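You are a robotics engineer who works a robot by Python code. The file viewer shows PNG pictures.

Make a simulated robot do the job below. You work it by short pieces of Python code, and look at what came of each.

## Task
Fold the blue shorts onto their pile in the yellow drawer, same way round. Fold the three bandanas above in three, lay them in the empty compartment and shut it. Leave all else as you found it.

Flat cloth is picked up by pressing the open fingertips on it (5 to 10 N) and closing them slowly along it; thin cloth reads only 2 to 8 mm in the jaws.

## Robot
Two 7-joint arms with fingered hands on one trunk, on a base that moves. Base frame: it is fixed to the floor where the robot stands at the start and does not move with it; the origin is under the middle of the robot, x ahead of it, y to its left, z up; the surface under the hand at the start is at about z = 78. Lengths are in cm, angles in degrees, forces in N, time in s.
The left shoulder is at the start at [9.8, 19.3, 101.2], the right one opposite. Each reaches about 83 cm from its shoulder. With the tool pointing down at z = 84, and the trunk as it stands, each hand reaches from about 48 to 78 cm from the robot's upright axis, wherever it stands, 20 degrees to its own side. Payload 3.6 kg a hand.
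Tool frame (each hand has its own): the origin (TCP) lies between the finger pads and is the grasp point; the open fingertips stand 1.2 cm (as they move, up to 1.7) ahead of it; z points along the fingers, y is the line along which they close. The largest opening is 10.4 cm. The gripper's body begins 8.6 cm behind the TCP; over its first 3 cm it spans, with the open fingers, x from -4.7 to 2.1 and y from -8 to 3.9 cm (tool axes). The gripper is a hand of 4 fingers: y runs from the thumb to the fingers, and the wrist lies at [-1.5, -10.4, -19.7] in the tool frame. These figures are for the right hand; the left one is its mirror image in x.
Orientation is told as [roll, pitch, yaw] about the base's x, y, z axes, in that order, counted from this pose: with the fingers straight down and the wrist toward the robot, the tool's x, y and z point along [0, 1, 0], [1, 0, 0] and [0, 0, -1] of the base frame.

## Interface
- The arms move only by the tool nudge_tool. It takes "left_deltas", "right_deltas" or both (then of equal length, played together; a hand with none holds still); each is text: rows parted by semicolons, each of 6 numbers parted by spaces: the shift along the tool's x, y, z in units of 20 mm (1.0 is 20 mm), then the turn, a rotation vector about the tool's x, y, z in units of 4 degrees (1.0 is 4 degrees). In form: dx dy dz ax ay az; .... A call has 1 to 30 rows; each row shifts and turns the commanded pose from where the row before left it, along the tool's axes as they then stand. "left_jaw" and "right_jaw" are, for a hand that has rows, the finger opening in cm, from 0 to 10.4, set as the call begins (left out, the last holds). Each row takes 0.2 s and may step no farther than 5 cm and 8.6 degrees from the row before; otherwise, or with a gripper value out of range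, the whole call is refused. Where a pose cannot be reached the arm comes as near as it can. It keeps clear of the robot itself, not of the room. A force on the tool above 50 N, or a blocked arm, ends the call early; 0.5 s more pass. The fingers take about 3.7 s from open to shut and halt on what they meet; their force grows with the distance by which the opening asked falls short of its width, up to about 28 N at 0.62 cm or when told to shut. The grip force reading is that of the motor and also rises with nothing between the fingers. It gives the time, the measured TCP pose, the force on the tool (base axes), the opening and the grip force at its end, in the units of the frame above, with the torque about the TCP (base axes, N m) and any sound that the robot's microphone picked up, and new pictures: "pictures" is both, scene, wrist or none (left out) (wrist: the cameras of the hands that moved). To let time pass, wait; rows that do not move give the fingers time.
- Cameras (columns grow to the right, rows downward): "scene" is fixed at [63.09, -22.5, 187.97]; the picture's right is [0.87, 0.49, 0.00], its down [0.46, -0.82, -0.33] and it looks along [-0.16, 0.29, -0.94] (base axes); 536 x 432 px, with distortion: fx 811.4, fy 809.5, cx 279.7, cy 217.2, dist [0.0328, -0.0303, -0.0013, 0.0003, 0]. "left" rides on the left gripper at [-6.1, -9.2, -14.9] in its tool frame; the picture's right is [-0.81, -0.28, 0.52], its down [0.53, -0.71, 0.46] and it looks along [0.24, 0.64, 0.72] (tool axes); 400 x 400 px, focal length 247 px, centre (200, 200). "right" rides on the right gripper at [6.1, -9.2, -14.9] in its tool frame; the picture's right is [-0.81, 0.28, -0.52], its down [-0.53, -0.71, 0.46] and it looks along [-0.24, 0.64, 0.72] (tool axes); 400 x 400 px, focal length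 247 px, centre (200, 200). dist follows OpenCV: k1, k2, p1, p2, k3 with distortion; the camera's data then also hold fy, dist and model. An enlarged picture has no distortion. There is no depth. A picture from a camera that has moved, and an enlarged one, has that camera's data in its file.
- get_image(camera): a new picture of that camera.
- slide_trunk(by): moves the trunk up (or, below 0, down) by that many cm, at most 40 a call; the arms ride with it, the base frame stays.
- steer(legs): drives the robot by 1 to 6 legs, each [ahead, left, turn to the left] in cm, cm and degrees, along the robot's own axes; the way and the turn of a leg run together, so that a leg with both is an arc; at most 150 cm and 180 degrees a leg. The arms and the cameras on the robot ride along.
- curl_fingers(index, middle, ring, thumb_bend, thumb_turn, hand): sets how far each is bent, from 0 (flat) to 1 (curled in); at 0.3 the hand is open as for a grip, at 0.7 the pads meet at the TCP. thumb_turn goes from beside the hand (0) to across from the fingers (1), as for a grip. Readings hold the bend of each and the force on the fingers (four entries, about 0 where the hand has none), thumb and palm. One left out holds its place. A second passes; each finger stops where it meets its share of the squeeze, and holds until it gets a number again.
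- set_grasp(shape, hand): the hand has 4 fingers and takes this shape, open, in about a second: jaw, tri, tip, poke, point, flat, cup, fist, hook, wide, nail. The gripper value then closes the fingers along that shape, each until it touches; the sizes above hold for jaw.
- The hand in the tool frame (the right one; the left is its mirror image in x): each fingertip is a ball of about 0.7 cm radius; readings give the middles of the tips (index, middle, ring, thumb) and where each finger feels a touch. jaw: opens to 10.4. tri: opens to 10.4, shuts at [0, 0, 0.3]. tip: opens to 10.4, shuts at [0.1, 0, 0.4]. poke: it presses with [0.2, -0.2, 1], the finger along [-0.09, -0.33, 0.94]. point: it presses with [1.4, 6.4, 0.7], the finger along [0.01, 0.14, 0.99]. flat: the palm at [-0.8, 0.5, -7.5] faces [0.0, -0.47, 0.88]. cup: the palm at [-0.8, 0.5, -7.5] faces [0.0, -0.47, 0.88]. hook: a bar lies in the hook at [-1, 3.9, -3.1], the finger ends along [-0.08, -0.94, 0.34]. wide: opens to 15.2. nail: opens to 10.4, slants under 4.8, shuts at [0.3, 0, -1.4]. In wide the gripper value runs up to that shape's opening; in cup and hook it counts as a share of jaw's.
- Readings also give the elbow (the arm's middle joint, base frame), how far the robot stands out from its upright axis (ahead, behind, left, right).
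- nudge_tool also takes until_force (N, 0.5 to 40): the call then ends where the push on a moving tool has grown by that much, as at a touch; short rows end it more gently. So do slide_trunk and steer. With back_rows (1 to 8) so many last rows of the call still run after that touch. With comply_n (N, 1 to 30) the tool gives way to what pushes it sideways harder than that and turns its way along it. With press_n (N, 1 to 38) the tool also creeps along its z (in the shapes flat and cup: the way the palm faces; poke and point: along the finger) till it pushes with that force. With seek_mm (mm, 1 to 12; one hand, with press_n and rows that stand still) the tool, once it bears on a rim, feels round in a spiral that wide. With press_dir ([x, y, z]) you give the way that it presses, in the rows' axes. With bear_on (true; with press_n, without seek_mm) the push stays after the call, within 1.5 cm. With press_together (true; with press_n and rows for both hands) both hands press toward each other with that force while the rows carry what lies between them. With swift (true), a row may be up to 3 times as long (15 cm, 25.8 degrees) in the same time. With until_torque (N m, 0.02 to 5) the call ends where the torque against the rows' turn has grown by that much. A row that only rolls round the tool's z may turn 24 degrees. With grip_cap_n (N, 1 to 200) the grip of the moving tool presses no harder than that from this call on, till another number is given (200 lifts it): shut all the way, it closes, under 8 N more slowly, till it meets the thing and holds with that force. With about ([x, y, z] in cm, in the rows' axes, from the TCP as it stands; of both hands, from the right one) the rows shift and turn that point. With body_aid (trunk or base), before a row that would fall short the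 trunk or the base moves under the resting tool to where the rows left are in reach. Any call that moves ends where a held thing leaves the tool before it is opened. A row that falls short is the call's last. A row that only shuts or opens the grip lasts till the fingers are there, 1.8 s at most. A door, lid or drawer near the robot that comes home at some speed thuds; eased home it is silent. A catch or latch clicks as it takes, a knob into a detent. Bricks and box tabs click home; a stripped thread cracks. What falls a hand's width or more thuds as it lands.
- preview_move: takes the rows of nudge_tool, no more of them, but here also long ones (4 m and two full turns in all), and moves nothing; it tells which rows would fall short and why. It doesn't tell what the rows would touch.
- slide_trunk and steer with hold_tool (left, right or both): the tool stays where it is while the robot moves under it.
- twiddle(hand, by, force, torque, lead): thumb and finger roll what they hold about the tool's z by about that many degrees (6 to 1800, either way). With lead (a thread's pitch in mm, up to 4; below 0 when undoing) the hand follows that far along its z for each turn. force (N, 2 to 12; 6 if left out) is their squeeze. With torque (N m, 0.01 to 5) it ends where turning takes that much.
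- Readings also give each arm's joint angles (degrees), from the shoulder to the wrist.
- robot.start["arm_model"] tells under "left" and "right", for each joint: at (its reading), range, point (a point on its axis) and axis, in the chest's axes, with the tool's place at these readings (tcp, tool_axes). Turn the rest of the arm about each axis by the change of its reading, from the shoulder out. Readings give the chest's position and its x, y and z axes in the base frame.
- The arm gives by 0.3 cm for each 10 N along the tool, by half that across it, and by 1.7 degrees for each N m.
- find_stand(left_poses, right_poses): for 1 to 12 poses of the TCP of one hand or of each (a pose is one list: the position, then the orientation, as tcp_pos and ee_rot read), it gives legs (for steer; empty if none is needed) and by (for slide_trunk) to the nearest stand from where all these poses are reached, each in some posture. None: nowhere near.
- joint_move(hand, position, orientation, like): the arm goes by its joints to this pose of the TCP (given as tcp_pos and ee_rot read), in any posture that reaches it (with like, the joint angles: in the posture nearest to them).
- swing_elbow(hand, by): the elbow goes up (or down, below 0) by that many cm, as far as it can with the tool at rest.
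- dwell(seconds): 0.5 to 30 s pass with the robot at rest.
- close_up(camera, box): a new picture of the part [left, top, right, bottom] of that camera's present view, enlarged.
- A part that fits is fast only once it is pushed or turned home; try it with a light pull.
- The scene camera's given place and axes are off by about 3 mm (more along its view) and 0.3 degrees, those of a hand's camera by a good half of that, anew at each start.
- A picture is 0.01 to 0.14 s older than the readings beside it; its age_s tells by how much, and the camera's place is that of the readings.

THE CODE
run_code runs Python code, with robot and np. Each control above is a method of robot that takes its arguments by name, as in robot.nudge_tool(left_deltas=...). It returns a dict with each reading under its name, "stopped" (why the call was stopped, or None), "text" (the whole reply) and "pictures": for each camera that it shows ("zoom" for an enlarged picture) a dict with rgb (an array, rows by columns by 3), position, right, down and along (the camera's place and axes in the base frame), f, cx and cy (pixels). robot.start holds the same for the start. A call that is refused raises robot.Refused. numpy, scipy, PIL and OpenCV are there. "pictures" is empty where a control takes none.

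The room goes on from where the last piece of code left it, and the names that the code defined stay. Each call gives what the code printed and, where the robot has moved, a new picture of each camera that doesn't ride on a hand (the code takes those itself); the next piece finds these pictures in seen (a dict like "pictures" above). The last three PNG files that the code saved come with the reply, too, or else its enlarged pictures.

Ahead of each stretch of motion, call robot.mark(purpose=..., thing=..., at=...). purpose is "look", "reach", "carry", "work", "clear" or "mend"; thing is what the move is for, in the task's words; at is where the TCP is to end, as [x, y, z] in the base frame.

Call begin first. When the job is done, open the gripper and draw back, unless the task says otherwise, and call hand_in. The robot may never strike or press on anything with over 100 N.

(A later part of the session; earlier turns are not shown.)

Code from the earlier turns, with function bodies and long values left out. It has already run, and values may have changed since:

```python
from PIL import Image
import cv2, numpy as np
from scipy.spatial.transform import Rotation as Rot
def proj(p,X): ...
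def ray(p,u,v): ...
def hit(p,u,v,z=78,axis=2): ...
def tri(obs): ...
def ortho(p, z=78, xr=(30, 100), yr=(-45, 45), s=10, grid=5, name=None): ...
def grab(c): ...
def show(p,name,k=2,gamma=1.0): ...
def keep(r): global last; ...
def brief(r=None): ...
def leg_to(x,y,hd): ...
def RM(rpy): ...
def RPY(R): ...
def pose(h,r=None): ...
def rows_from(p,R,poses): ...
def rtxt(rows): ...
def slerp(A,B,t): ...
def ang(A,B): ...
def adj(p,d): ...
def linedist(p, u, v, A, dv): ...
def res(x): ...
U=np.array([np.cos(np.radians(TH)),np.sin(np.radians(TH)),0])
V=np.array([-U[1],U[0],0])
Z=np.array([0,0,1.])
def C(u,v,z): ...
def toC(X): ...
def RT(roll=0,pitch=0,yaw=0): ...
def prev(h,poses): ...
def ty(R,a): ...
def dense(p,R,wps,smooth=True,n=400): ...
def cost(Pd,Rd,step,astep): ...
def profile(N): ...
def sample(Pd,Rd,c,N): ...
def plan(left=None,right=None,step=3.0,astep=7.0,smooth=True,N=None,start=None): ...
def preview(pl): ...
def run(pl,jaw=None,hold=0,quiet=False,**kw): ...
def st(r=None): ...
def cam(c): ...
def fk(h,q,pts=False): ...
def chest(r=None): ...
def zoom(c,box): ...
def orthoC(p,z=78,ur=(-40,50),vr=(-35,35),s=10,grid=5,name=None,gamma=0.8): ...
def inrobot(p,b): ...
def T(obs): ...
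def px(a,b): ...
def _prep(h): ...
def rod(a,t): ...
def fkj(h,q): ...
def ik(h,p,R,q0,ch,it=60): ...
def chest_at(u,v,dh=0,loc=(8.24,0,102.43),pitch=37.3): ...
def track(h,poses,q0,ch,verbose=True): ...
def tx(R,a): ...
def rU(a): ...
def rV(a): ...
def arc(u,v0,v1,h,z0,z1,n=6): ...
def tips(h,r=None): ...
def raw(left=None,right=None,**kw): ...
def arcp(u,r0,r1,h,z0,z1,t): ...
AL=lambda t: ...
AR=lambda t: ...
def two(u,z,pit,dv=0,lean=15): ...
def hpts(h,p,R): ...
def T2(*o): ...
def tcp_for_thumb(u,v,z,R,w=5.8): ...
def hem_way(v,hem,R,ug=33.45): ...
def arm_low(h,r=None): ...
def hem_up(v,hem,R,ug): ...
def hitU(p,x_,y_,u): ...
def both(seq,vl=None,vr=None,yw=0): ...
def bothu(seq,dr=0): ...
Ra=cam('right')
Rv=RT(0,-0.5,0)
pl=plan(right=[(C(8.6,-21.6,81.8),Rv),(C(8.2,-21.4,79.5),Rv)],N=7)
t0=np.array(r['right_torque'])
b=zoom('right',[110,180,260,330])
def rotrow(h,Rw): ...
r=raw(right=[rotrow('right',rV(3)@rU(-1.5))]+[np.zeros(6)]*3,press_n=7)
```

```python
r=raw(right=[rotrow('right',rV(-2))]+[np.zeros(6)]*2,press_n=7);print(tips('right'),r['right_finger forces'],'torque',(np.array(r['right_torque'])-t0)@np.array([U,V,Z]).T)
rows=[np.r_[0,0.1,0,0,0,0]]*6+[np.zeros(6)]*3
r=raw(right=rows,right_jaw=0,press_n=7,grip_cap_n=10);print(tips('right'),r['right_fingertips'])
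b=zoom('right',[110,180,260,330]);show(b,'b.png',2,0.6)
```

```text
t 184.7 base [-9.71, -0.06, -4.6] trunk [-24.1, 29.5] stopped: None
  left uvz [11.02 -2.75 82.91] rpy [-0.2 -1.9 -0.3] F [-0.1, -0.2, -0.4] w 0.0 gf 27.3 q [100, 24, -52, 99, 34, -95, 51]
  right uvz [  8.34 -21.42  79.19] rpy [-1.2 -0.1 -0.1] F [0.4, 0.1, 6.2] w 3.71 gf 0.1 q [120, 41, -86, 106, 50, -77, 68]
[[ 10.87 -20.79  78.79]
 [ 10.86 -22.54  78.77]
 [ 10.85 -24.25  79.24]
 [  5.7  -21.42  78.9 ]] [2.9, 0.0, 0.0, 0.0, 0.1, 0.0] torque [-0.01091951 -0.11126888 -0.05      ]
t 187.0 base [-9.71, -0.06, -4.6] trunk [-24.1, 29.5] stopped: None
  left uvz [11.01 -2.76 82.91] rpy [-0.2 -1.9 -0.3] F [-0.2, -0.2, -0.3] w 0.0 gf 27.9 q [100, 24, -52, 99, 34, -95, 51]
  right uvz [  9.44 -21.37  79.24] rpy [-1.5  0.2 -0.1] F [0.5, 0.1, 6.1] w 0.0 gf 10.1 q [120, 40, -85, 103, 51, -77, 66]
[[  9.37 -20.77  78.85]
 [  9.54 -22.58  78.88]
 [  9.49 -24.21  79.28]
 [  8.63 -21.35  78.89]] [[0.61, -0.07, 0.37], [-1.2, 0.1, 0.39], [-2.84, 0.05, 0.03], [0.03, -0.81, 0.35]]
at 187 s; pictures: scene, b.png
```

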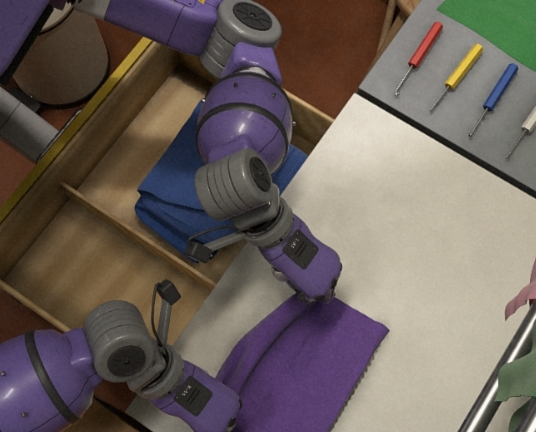

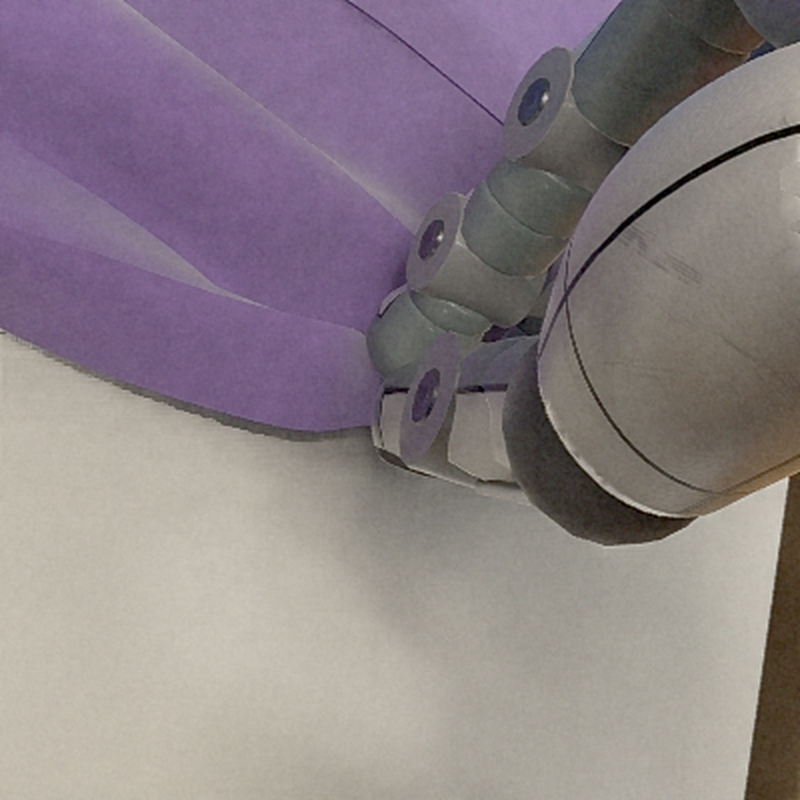

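```python
robot.mark(purpose='work',thing='purple bandana',at=C(20.4,-2.7,80.2).round(1).tolist())
Rv=RT(0,0,0)
pl={'left':[(C(u,-2.8,z),Rv) for u,z in [(11,82.9),(11,82.9),(11,82.9),(11.2,83.1),(11.9,83.6),(13,84),(14,84.2)]],
    'right':[(C(u,v,z),Rv) for u,v,z in [(9.5,-21.4,79.8),(9.8,-21.6,80.8),(10.3,-21.8,81.8),(11.1,-22,82.7),(12,-22.1,83.3),(13.1,-22.2,83.7),(14.1,-22.2,83.8)]]}
r=run(pl)
La=cam('left');Ra=cam('right');show(La,'a.png',2,0.6);show(Ra,'b.png',2,0.6)
```

```text
t 188.9 base [-9.71, -0.06, -4.6] trunk [-24.1, 29.5] stopped: None
  left uvz [14.   -2.79 84.21] rpy [-0.   0.1  0.1] F [-0.3, -0.2, -0.3] w 0.0 gf 27.8 q [105, 21, -51, 89, 36, -94, 46]
  right uvz [ 14.1  -22.22  83.38] rpy [0.  0.2 0. ] F [-0.1, 0.0, -0.1] w 0.0 gf 10.4 q [123, 36, -81, 91, 57, -75, 56]
  >> left joints allow a turn about the tool's z of: [100.0, -90.0] | right joints allow a turn about the tool's z of: [100.0, -100.0] | stops so far: 1
at 189 s; pictures: scene, a.png, b.png
```

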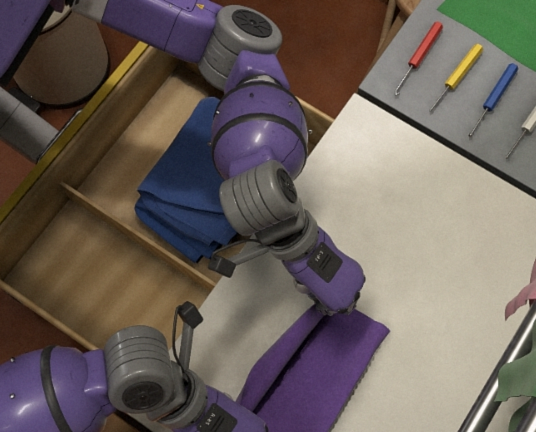

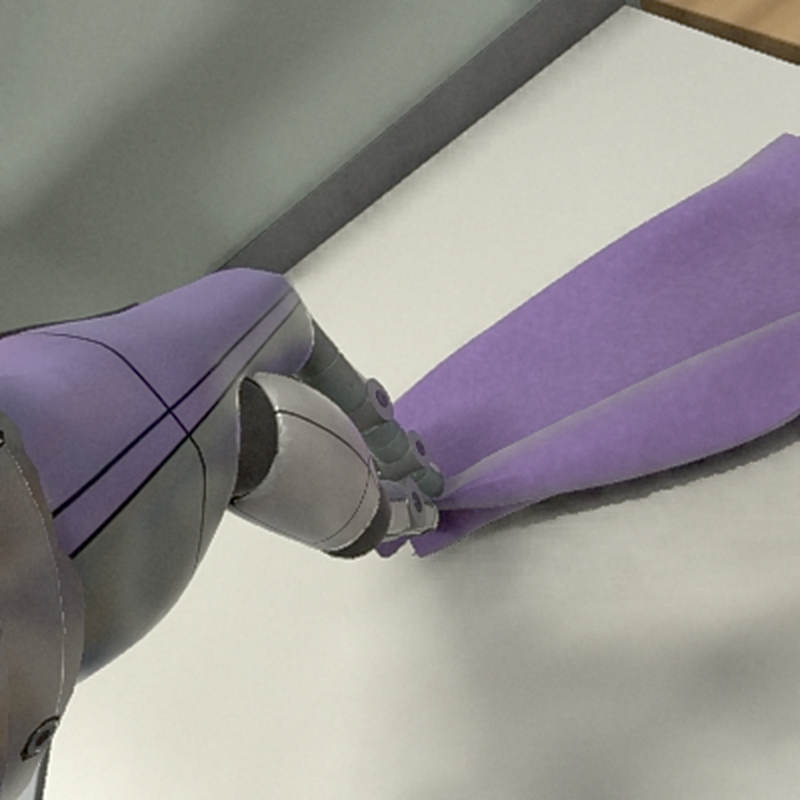

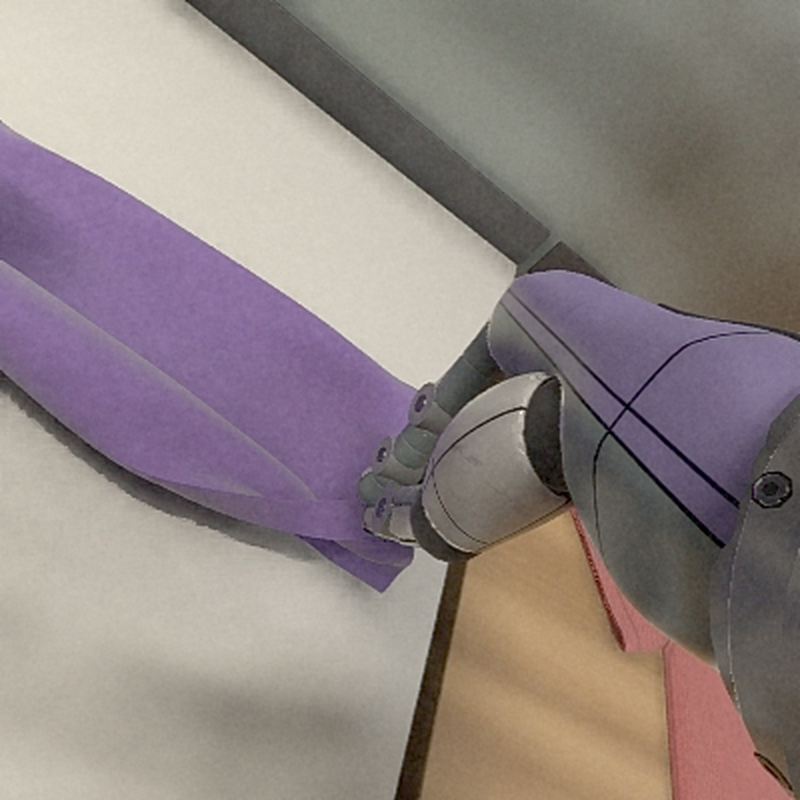

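```python
pl={'left':[(C(u,v,z),Rv) for u,v,z in [(14.6,-2.6,84.3),(15.6,-2.3,84.3),(16.6,-2.1,84.1),(17.3,-2.1,83.8)]],
    'right':[(C(u,v,z),Rv) for u,v,z in [(14.7,-22.5,83.9),(15.7,-22.9,84),(16.7,-23.2,83.9),(17.4,-23.2,83.6)]]}
r=run(pl)
La=cam('left');Ra=cam('right');show(La,'a.png',2,0.6);show(Ra,'b.png',2,0.6);show(zoom('scene',[220,270,420,432]),'c.png',2,0.6)
```

```text
t 190.1 base [-9.71, -0.06, -4.6] trunk [-24.1, 29.5] stopped: None
  left uvz [17.31 -2.24 83.79] rpy [-0.1  0.1  0.1] F [-0.3, -2.7, -0.3] w 0.0 gf 27.9 q [106, 18, -51, 79, 36, -89, 42]
  right uvz [ 17.43 -23.06  83.63] rpy [0.1 0.1 0. ] F [0.3, 2.4, 0.2] w 0.0 gf 9.9 q [124, 33, -82, 81, 59, -71, 50]
  >> left joints allow a turn about the tool's z of: [80.0, -80.0] | right joints allow a turn about the tool's z of: [80.0, -80.0] | stops so far: 1
at 190 s; pictures: scene, a.png, b.png, c.png
```

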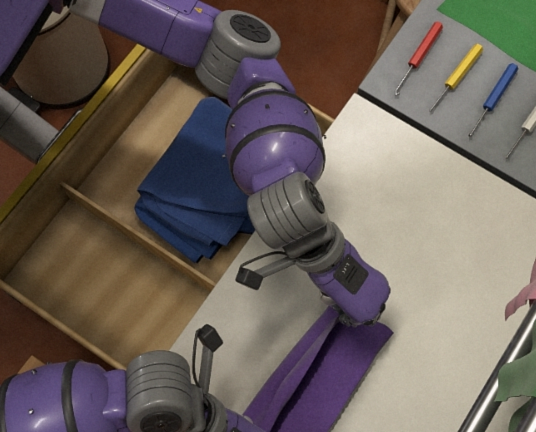

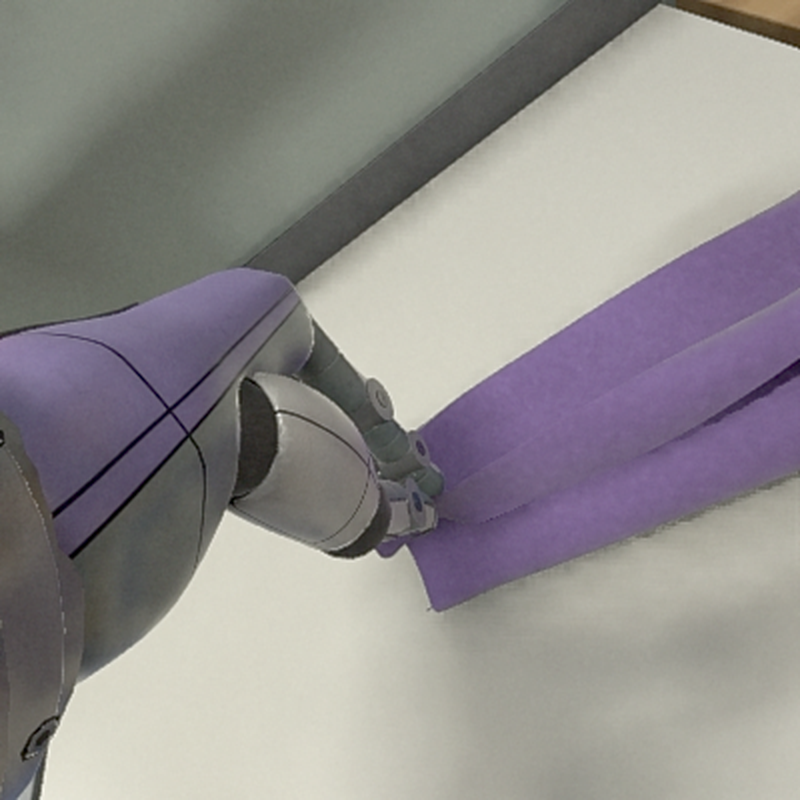

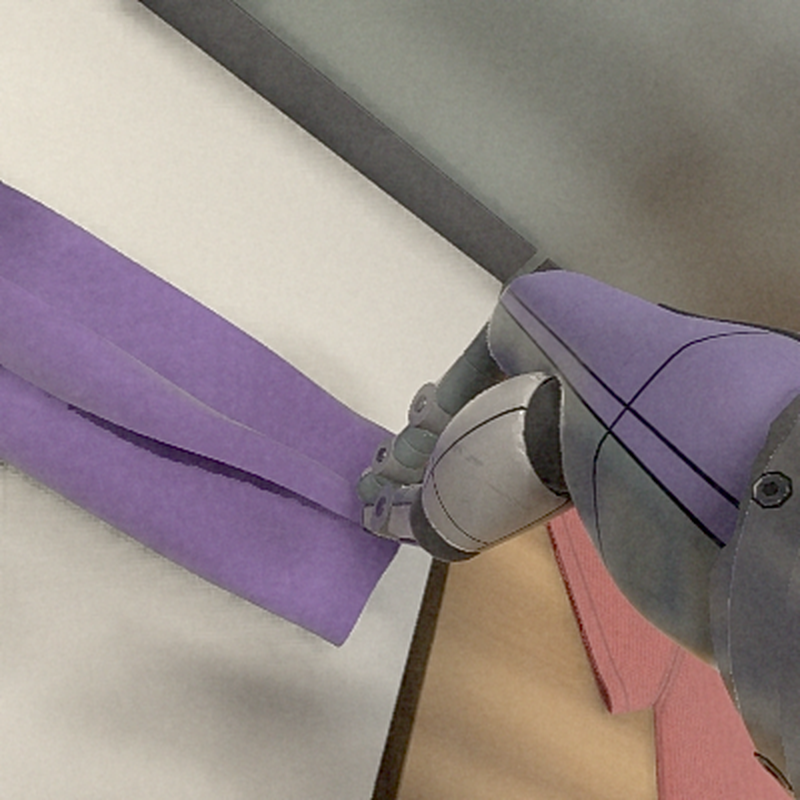

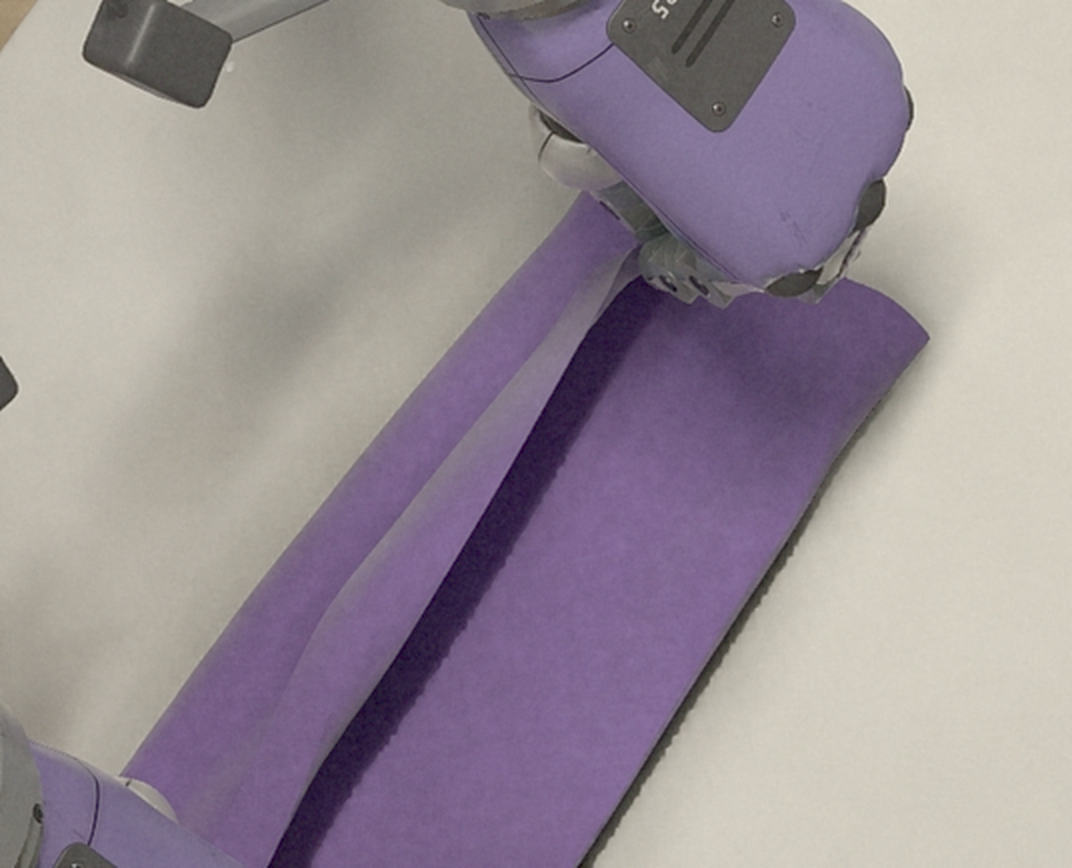

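```python
print('fold2',toC(hit(La,437/2,610/2,78.8)).round(1),toC(hit(Ra,343/2,645/2,78.8)).round(1),toC(hit(Ra,150/2,550/2,78.8)).round(1))
VL,VR=-2.45,-22.85
r=run(both([(18,83.2,-2),(18.9,82.2,-5),(19.6,81.1,-8),(20,80.3,-10),(20.1,80.0,-10)]))
La=cam('left');Ra=cam('right');show(La,'a.png',2,0.6);show(Ra,'b.png',2,0.6);Sa=cam('scene')
Image.fromarray(np.hstack([orthoC(p,z=78.6,ur=(5,30),vr=(-29,4),s=14,gamma=0.6) for p in (Sa,La,Ra)])).save('c.png')
```

```text
fold2 [14.8  0.1 78.8] [ 13.3 -24.9  78.8] [ 13.2 -16.7  78.8]
t 191.5 base [-9.7, -0.06, -4.6] trunk [-24.1, 29.5] stopped: None
  left uvz [20.12 -2.35 79.98] rpy [  0.4 -10.1  -0.1] F [-0.2, -1.9, -0.3] w 0.0 gf 27.8 q [101, 20, -55, 80, 26, -76, 46]
  right uvz [ 20.05 -23.01  79.93] rpy [-0.1 -9.9  0. ] F [0.1, 1.3, 0.7] w 0.0 gf 10.0 q [118, 34, -83, 83, 44, -62, 58]
  >> left joints allow a turn about the tool's z of: [90.0, -80.0] | right joints allow a turn about the tool's z of: [90.0, -80.0] | stops so far: 1
at 192 s; pictures: scene, a.png, b.png, c.png
```

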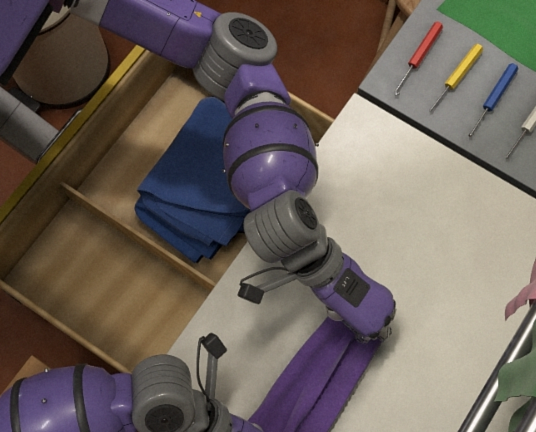

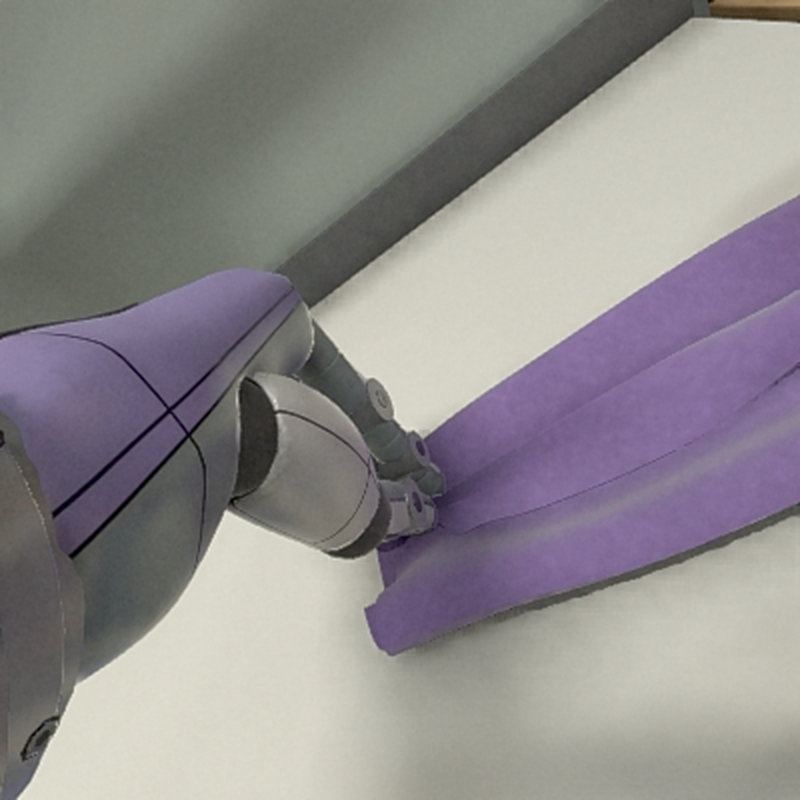

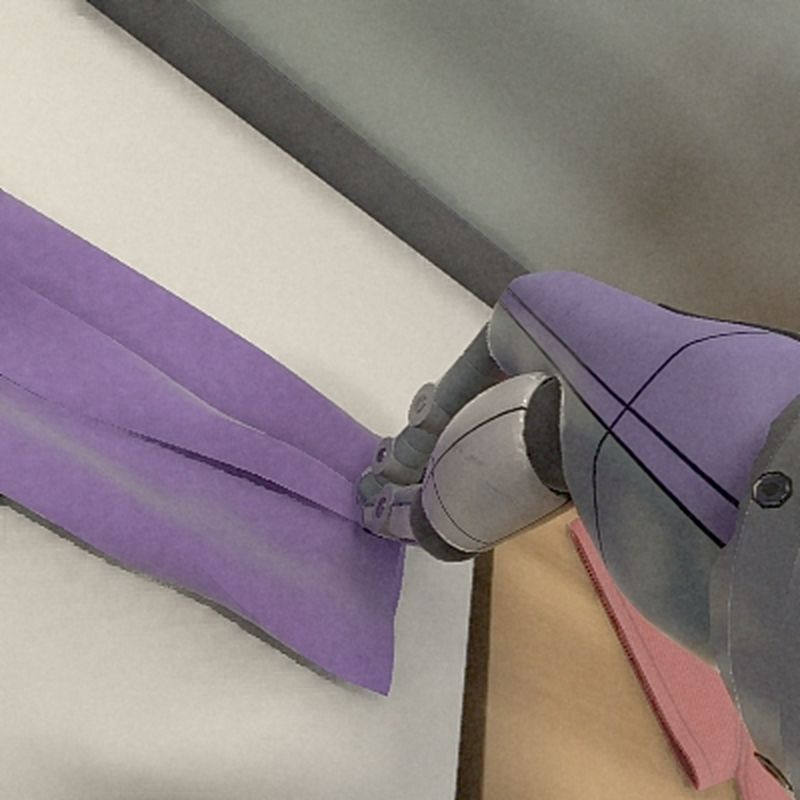

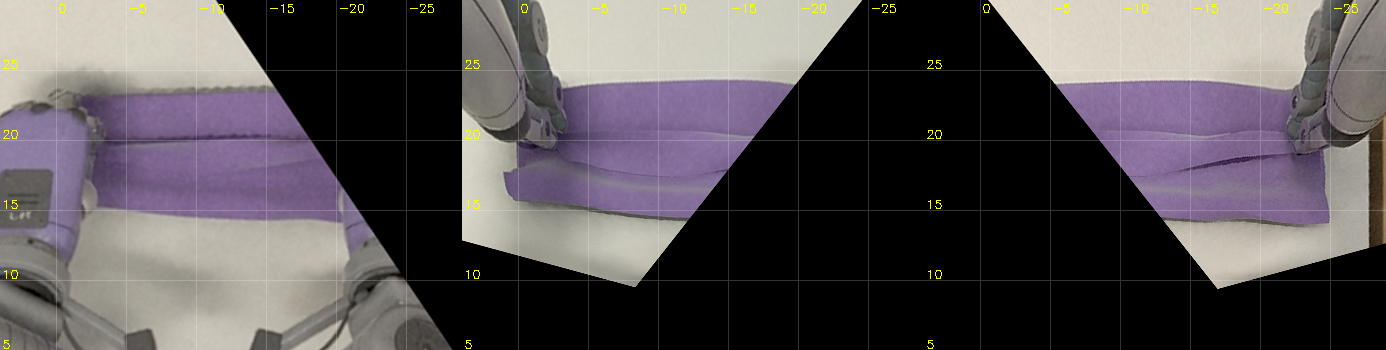

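```python
seq=[(20.3,80.0,-10),(20.8,80.0,-10),(21.5,80.05,-10),(22.2,80.1,-10),(22.9,80.15,-10),(23.6,80.25,-10),(24.3,80.4,-11),(24.9,80.6,-12),(25.5,81.0,-14),(25.8,82,-16),(25.3,83.3,-16),(24,84.3,-14)]
pl=both(seq);t=preview(pl);print(t)
if 'every row' in t:
    r=run(pl,jaw={'left':3.0,'right':3.0})
    La=cam('left');Ra=cam('right');show(La,'a.png',2,0.6);show(Ra,'b.png',2,0.6);Sa=cam('scene')
    Image.fromarray(np.hstack([orthoC(p,z=78.6,ur=(5,30),vr=(-29,4),s=14,gamma=0.6) for p in (Sa,La,Ra)])).save('c.png')
```

```text
every row is in reach
t 194.5 base [-9.71, -0.06, -4.6] trunk [-24.1, 29.5] stopped: None
  left uvz [23.96 -2.41 84.38] rpy [ -0.2 -14.1  -0. ] F [0.1, -0.1, -0.4] w 2.96 gf 0.1 q [106, 16, -53, 72, 26, -72, 42]
  right uvz [ 24.05 -22.86  84.37] rpy [ -0.3 -14.3  -0. ] F [0.3, 0.0, 0.2] w 2.73 gf 0.0 q [123, 30, -84, 74, 46, -58, 54]
  >> left joints allow a turn about the tool's z of: [70.0, -60.0] | right joints allow a turn about the tool's z of: [70.0, -70.0] | stops so far: 1
at 194 s; pictures: scene, a.png, b.png, c.png
```

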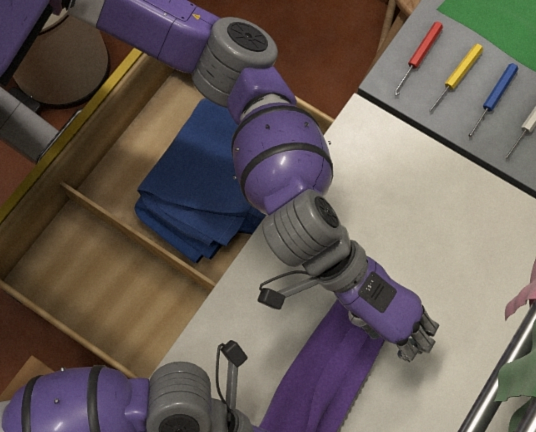

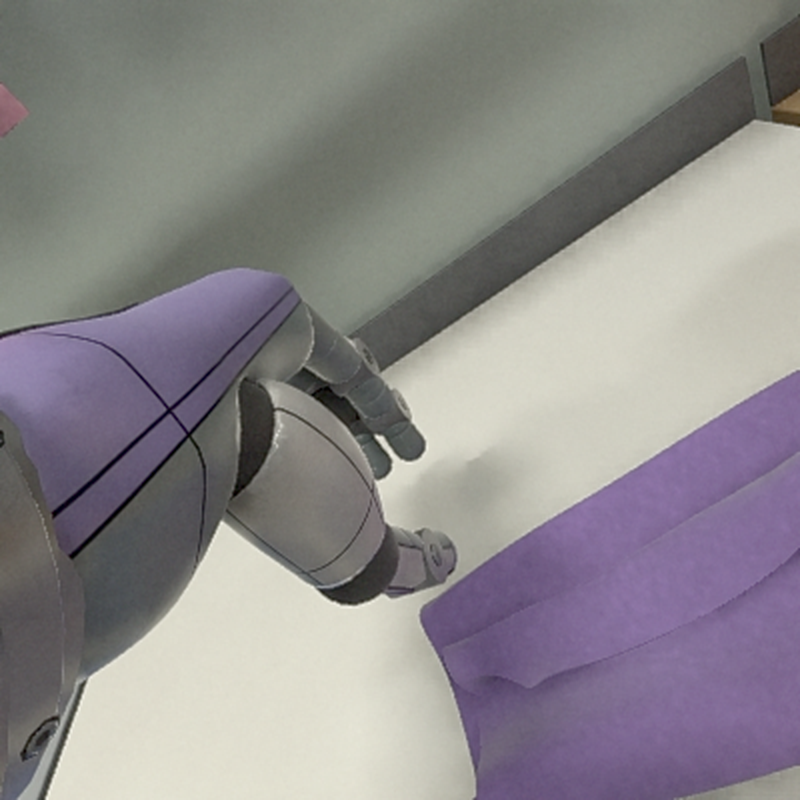

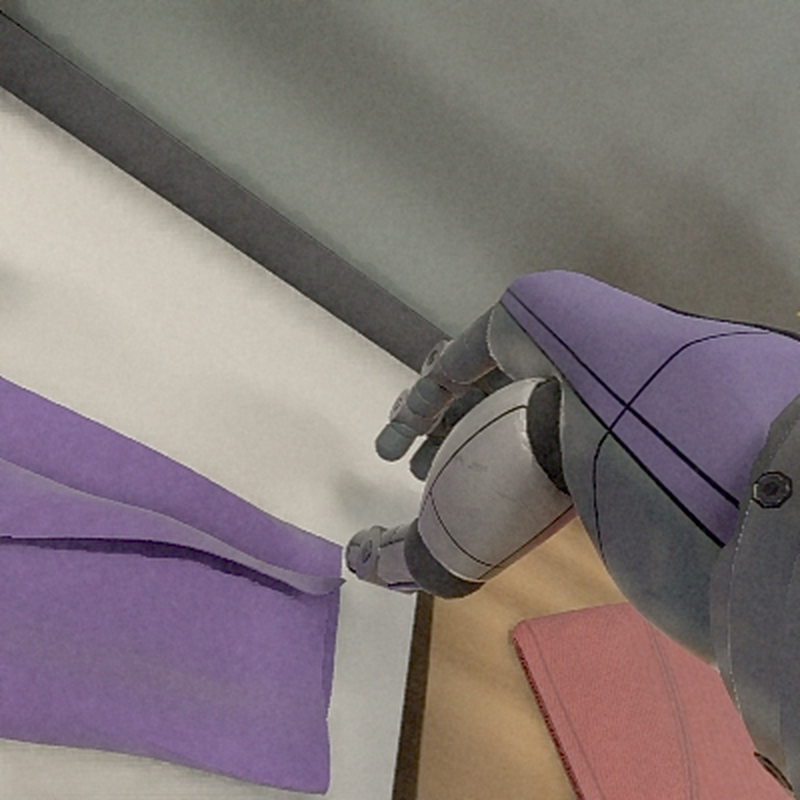

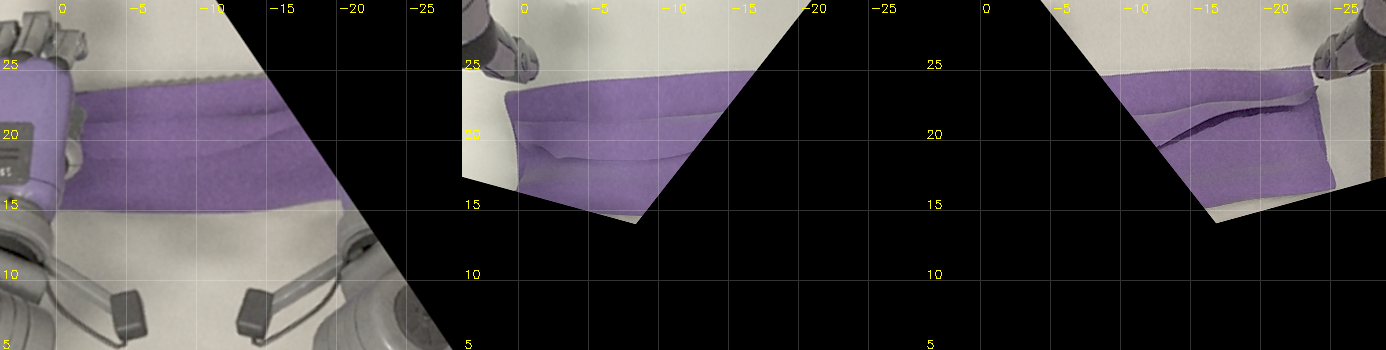

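```python
robot.mark(purpose='mend',thing='purple bandana',at=C(17.6,-8,79.6).round(1).tolist())
Rl_=RT(1.5,-0.3,0)
pl=plan(left=[(C(18.5,-7.3,83),Rl_),(C(17.7,-8,80.1),Rl_)],right=[(C(18,-29,87),RT(8,-12,5))],step=2)
t=preview(pl);print(t)
if 'every row' in t:
    r=run(pl,jaw={'left':2.0,'right':3.0});t0=np.array(r['left_torque'])
    r=raw(left=[np.zeros(6)]*4,press_n=4);print(tips('left'),r['left_finger forces'],'torque',((np.array(r['left_torque'])-t0)@np.array([U,V,Z]).T).round(2))
    La=cam('left');Ra=cam('right');show(La,'a.png',2,0.6);show(Ra,'b.png',2,0.6)
```

```text
every row is in reach
t 196.5 base [-9.71, -0.06, -4.6] trunk [-24.1, 29.5] stopped: None
  left uvz [17.71 -8.01 80.  ] rpy [ 1.6 -0.2 -0.2] F [-0.1, -0.2, -0.1] w 1.99 gf 0.1 q [106, 10, -56, 72, 30, -85, 46]
  right uvz [ 17.95 -28.98  86.98] rpy [  8.  -11.8   5. ] F [0.4, -0.2, -0.2] w 2.73 gf 0.0 q [122, 49, -78, 90, 62, -55, 43]
  >> left joints allow a turn about the tool's z of: [80.0, -60.0] | right joints allow a turn about the tool's z of: [120.0, -80.0] | stops so far: 1
t 197.6 base [-9.71, -0.06, -4.6] trunk [-24.1, 29.5] stopped: None
  left uvz [17.72 -8.02 79.37] rpy [ 1.6 -0.3 -0.2] F [0.0, -0.3, 0.2] w 1.99 gf 0.0 q [105, 10, -56, 72, 30, -85, 46]
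  right uvz [ 17.97 -28.97  86.94] rpy [  8.  -11.7   5. ] F [0.3, -0.2, -0.2] w 2.73 gf 0.1 q [122, 49, -78, 89, 62, -55, 43]
[[19.42 -8.62 78.93]
 [19.45 -6.95 79.  ]
 [19.51 -5.2  79.38]
 [15.92 -7.89 79.07]] [0.0, 0.0, 0.0, 0.0, 0.0, 0.0] torque [0.01 0.02 0.01]
at 198 s; pictures: scene, a.png, b.png
```

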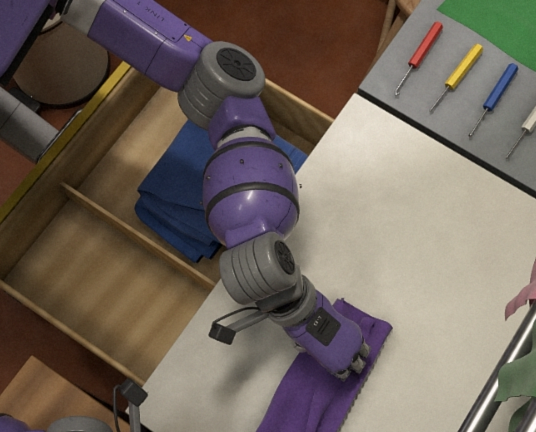

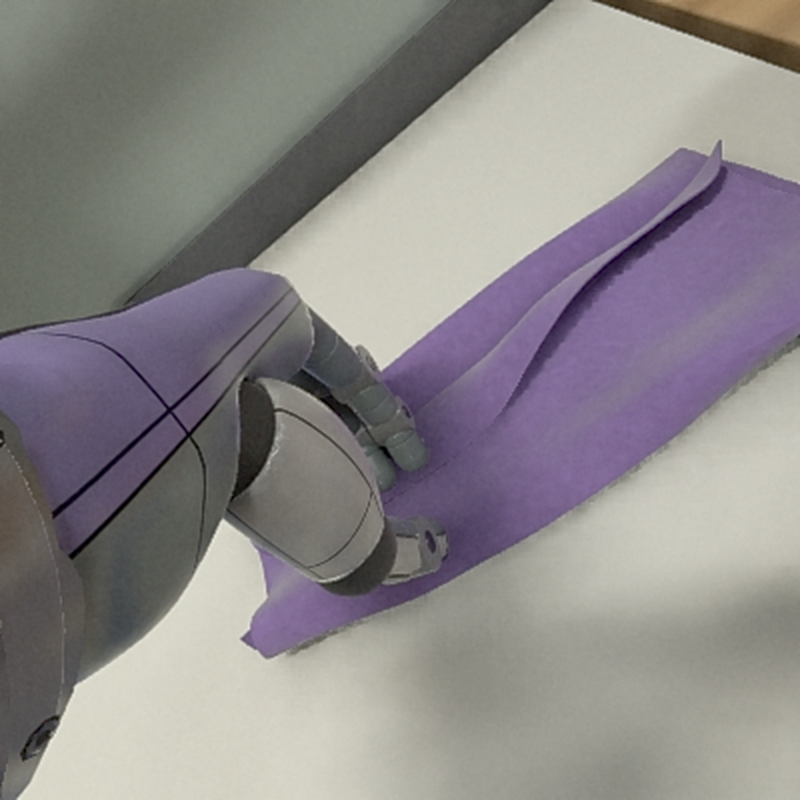

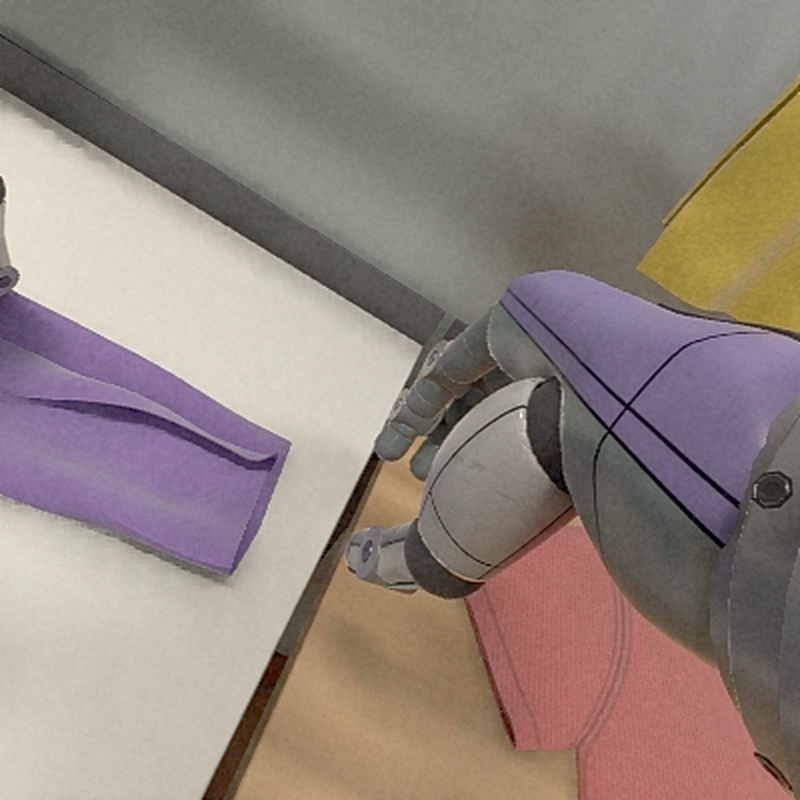

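```python
r=raw(left=[np.zeros(6)]*2,press_n=4);print(tips('left'),r['left_finger forces'],'torque',((np.array(r['left_torque'])-t0)@np.array([U,V,Z]).T).round(2))
r=raw(left=[np.r_[0,0.14,0,0,0,0]]*10+[np.zeros(6)],left_jaw=7.6,press_n=4);print(tips('left'),r['left_finger forces'],'torque',((np.array(r['left_torque'])-t0)@np.array([U,V,Z]).T).round(2))
La=cam('left');Ra=cam('right');show(La,'a.png',2,0.6);show(Ra,'b.png',2,0.6)
```

```text
t 198.5 base [-9.71, -0.06, -4.6] trunk [-24.1, 29.5] stopped: None
  left uvz [17.76 -8.   79.26] rpy [ 1.6 -0.5 -0.2] F [-0.2, 0.2, 3.7] w 2.11 gf 0.0 q [105, 10, -56, 72, 29, -84, 46]
  right uvz [ 17.95 -28.98  86.96] rpy [  8.  -11.8   5. ] F [0.4, 0.1, -0.2] w 2.73 gf 0.0 q [122, 49, -78, 89, 62, -55, 43]
[[19.5  -8.54 78.94]
 [19.31 -6.89 78.9 ]
 [19.55 -5.19 79.27]
 [15.96 -7.88 78.96]] [0.0, 0.0, 0.0, 0.0, 0.0, 0.0] torque [ 0.02 -0.03  0.02]
t 201.3 base [-9.71, -0.06, -4.6] trunk [-24.1, 29.5] stopped: None
  left uvz [20.57 -8.01 79.2 ] rpy [ 1.7 -0.7 -0.2] F [-0.9, 0.1, 4.1] w 7.6 gf 0.0 q [108, 6, -56, 61, 30, -79, 42]
  right uvz [ 17.94 -28.98  86.97] rpy [  8.  -11.8   5. ] F [0.5, -0.1, -0.2] w 2.73 gf 0.1 q [122, 49, -78, 89, 62, -55, 43]
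[[25.12 -8.56 78.8 ]
 [24.99 -6.96 78.9 ]
 [25.09 -5.26 79.29]
 [15.96 -7.97 78.89]] [0.0, 0.1, 0.1, 0.0, 0.0, 0.0] torque [ 0.03 -0.2   0.01]
at 201 s; pictures: scene, a.png, b.png
```

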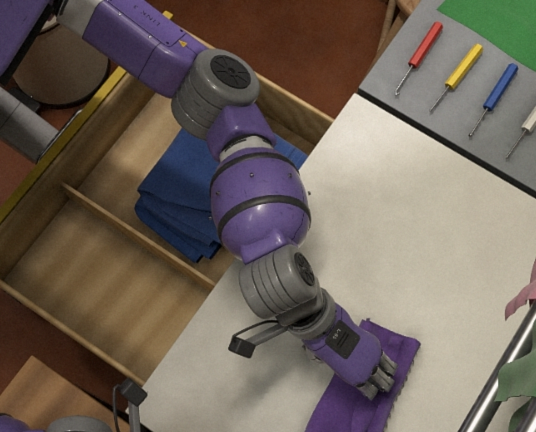

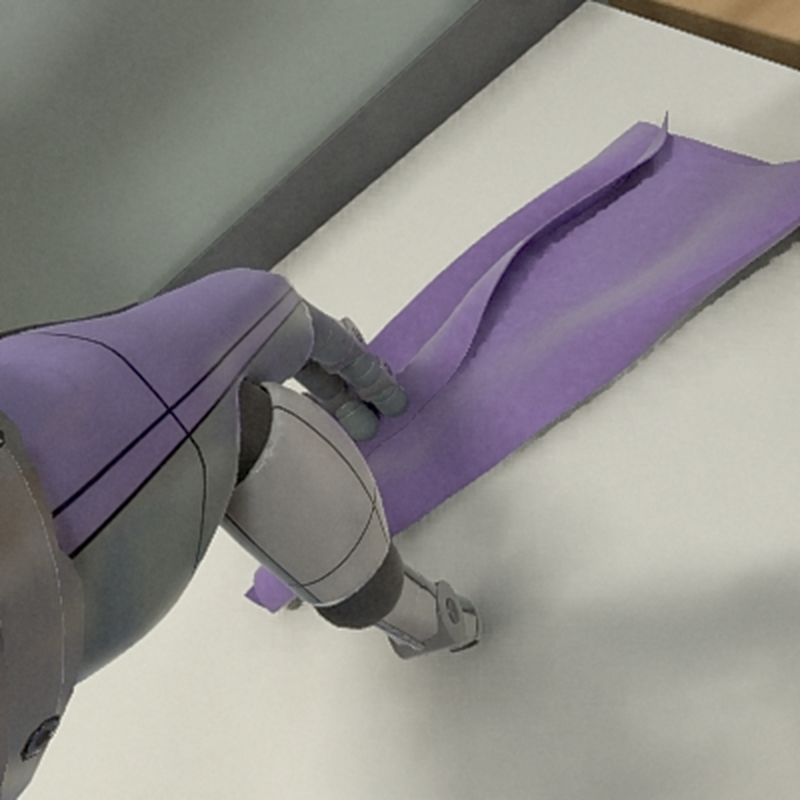

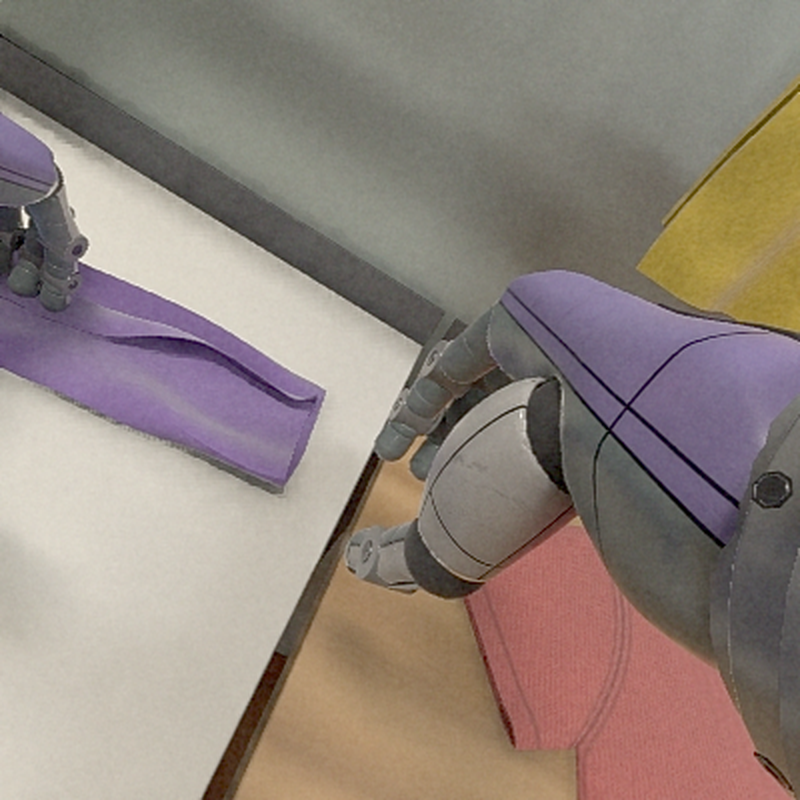

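```python
r=raw(left=[np.r_[0,-d/2,0,0,0,0] for d in (0.5,1.0,1.3,1.3,1.0,0.6)],press_n=4)
Rl_=RT(1.5,-4,0)
p,R=pose('left')
pl={'left':[(C(u,-8,z),slerp(R,Rl_,f)) for u,z,f in [(14.9,80,0.2),(15,80.9,0.4),(15.3,81.3,0.6),(15.7,81.4,0.8),(16.1,81.4,1),(16.5,81.4,1),(16.9,81.4,1),(17.2,81.4,1),(17.5,81.3,1),(17.6,81.2,1)]]}
r=run({'left':pl['left'][:2]},quiet=True)
r=run({'left':pl['left'][2:]},jaw={'left':2.0},hold=2)
La=cam('left');Ra=cam('right');show(La,'a.png',2,0.6);Sa=cam('scene')
Image.fromarray(np.hstack([orthoC(p,z=78.5,ur=(5,30),vr=(-29,4),s=14,gamma=0.6) for p in (Sa,La,Ra)])).save('c.png')
```

```text
t 203.0 base [-9.71, -0.06, -4.6] trunk [-24.1, 29.5] stopped: None
  left uvz [14.94 -7.98 79.16] rpy [ 1.6 -1.  -0.2] F [1.2, -0.4, 4.7] w 7.64 gf 0.1 q [102, 13, -55, 82, 28, -89, 49]
  right uvz [ 17.96 -28.99  86.96] rpy [  8.  -11.8   4.9] F [0.5, 0.0, 0.0] w 2.73 gf 0.1 q [122, 49, -78, 89, 62, -55, 43]
  >> left joints allow a turn about the tool's z of: [100.0, -80.0] | stops so far: 1
t 206.4 base [-9.71, -0.06, -4.6] trunk [-24.1, 29.5] stopped: None
  left uvz [17.5  -8.01 81.16] rpy [ 1.9 -4.2 -0.2] F [-0.1, -0.1, -0.3] w 2.07 gf 0.1 q [104, 11, -55, 77, 26, -86, 47]
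  right uvz [ 17.98 -28.98  86.95] rpy [  8.  -11.8   5. ] F [0.1, -0.1, -0.1] w 2.73 gf 0.0 q [122, 49, -78, 89, 62, -55, 43]
  >> left joints allow a turn about the tool's z of: [90.0, -70.0] | stops so far: 1
at 206 s; pictures: scene, a.png, c.png
```

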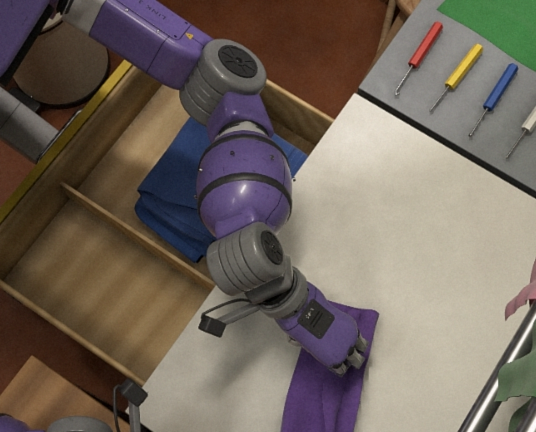

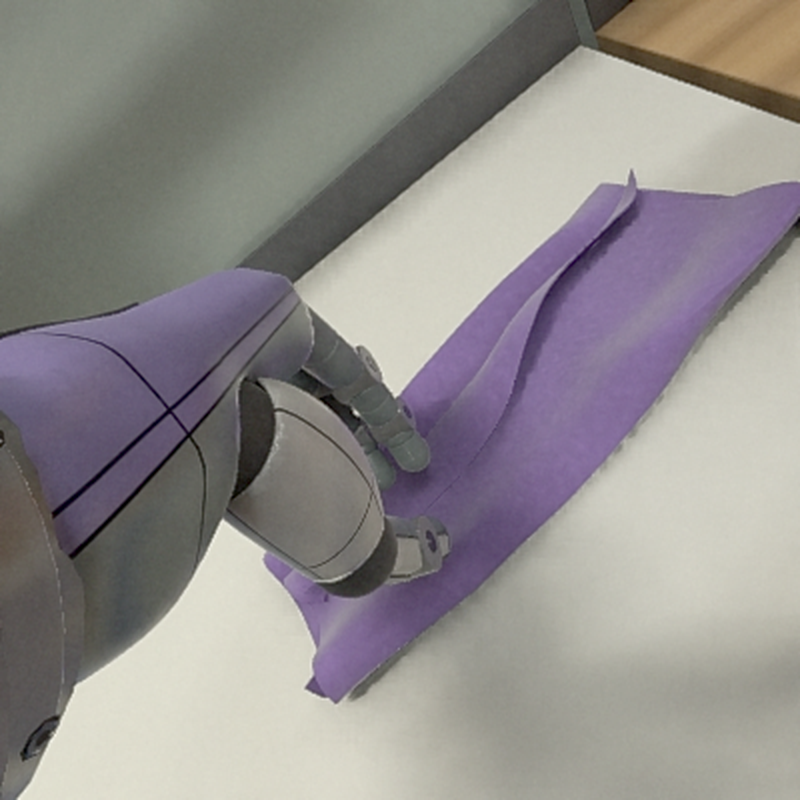

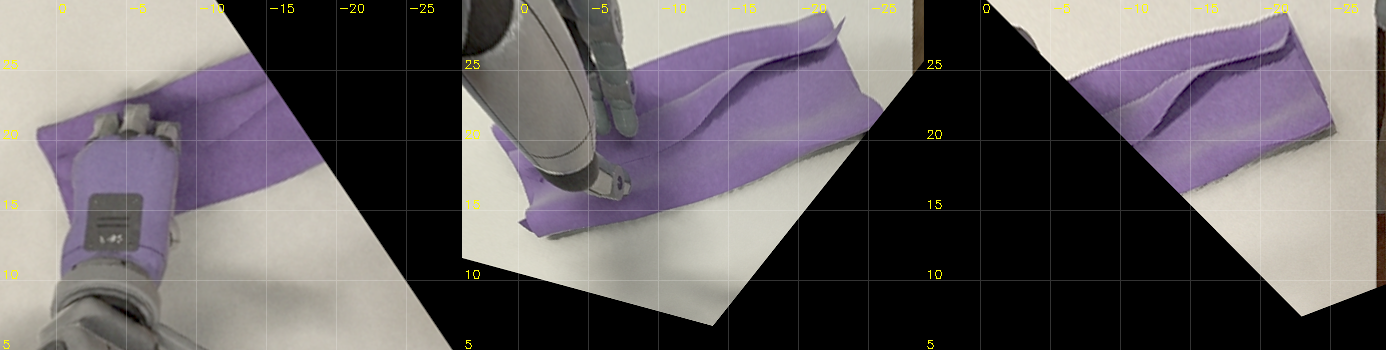

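```python
import inspect, time
p=cam('scene'); show(p,'scene.png',2)
```

```text
at 206 s; pictures: scene.png
```

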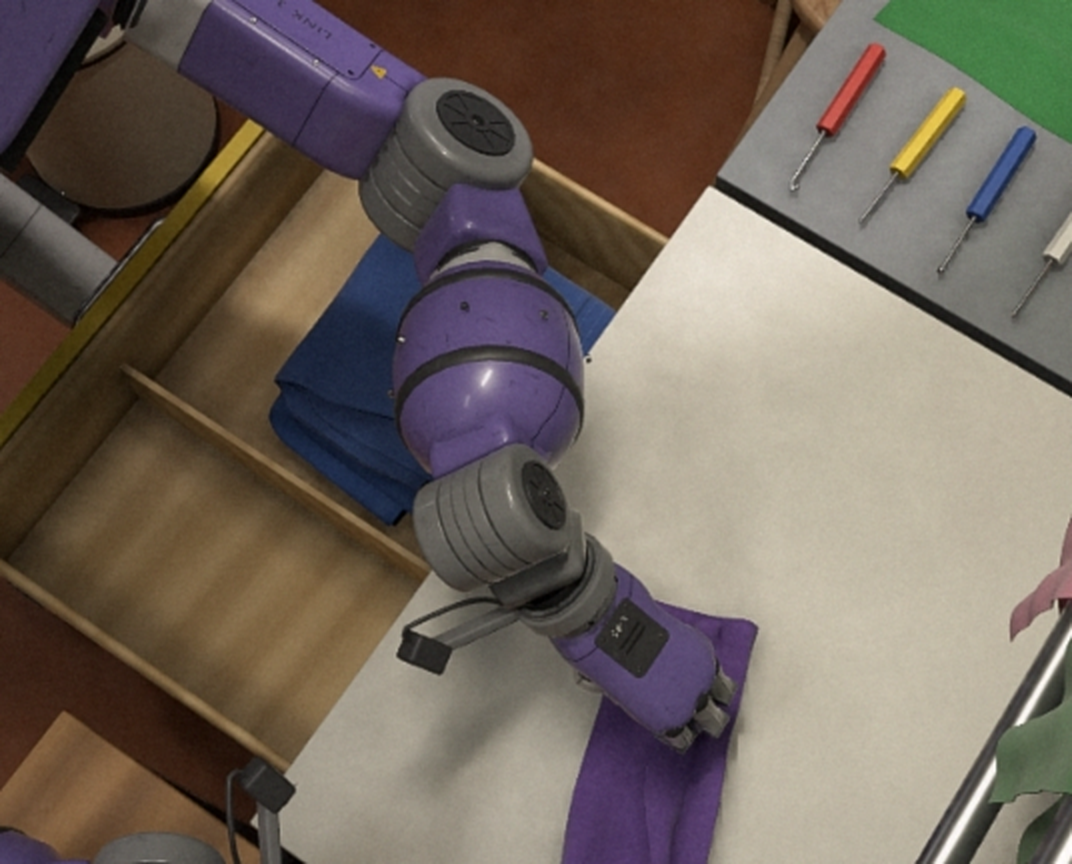

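```python
st()
pl_=cam('left'); show(pl_,'l.png',2.2,0.7)
pr_=cam('right'); show(pr_,'r.png',2.2,0.7)
a=orthoC(pl_,78.5,(5,35),(-30,8),20,name='o.png',gamma=0.6)
print(tips('left'))
```

```text
t 206.4 base [-9.71, -0.06, -4.6] trunk [-24.1, 29.5] stopped: None
  left uvz [17.5  -8.01 81.16] rpy [ 1.9 -4.2 -0.2] F [-0.1, -0.1, -0.3] w 2.07 gf 0.1 q [104, 11, -55, 77, 26, -86, 47]
  right uvz [ 17.98 -28.98  86.95] rpy [  8.  -11.8   5. ] F [0.1, -0.1, -0.1] w 2.73 gf 0.0 q [122, 49, -78, 89, 62, -55, 43]
[[19.24 -8.67 80.87]
 [19.21 -6.89 80.96]
 [19.24 -5.16 81.39]
 [15.69 -8.03 80.84]]
at 206 s; pictures: l.png, r.png, o.png
```

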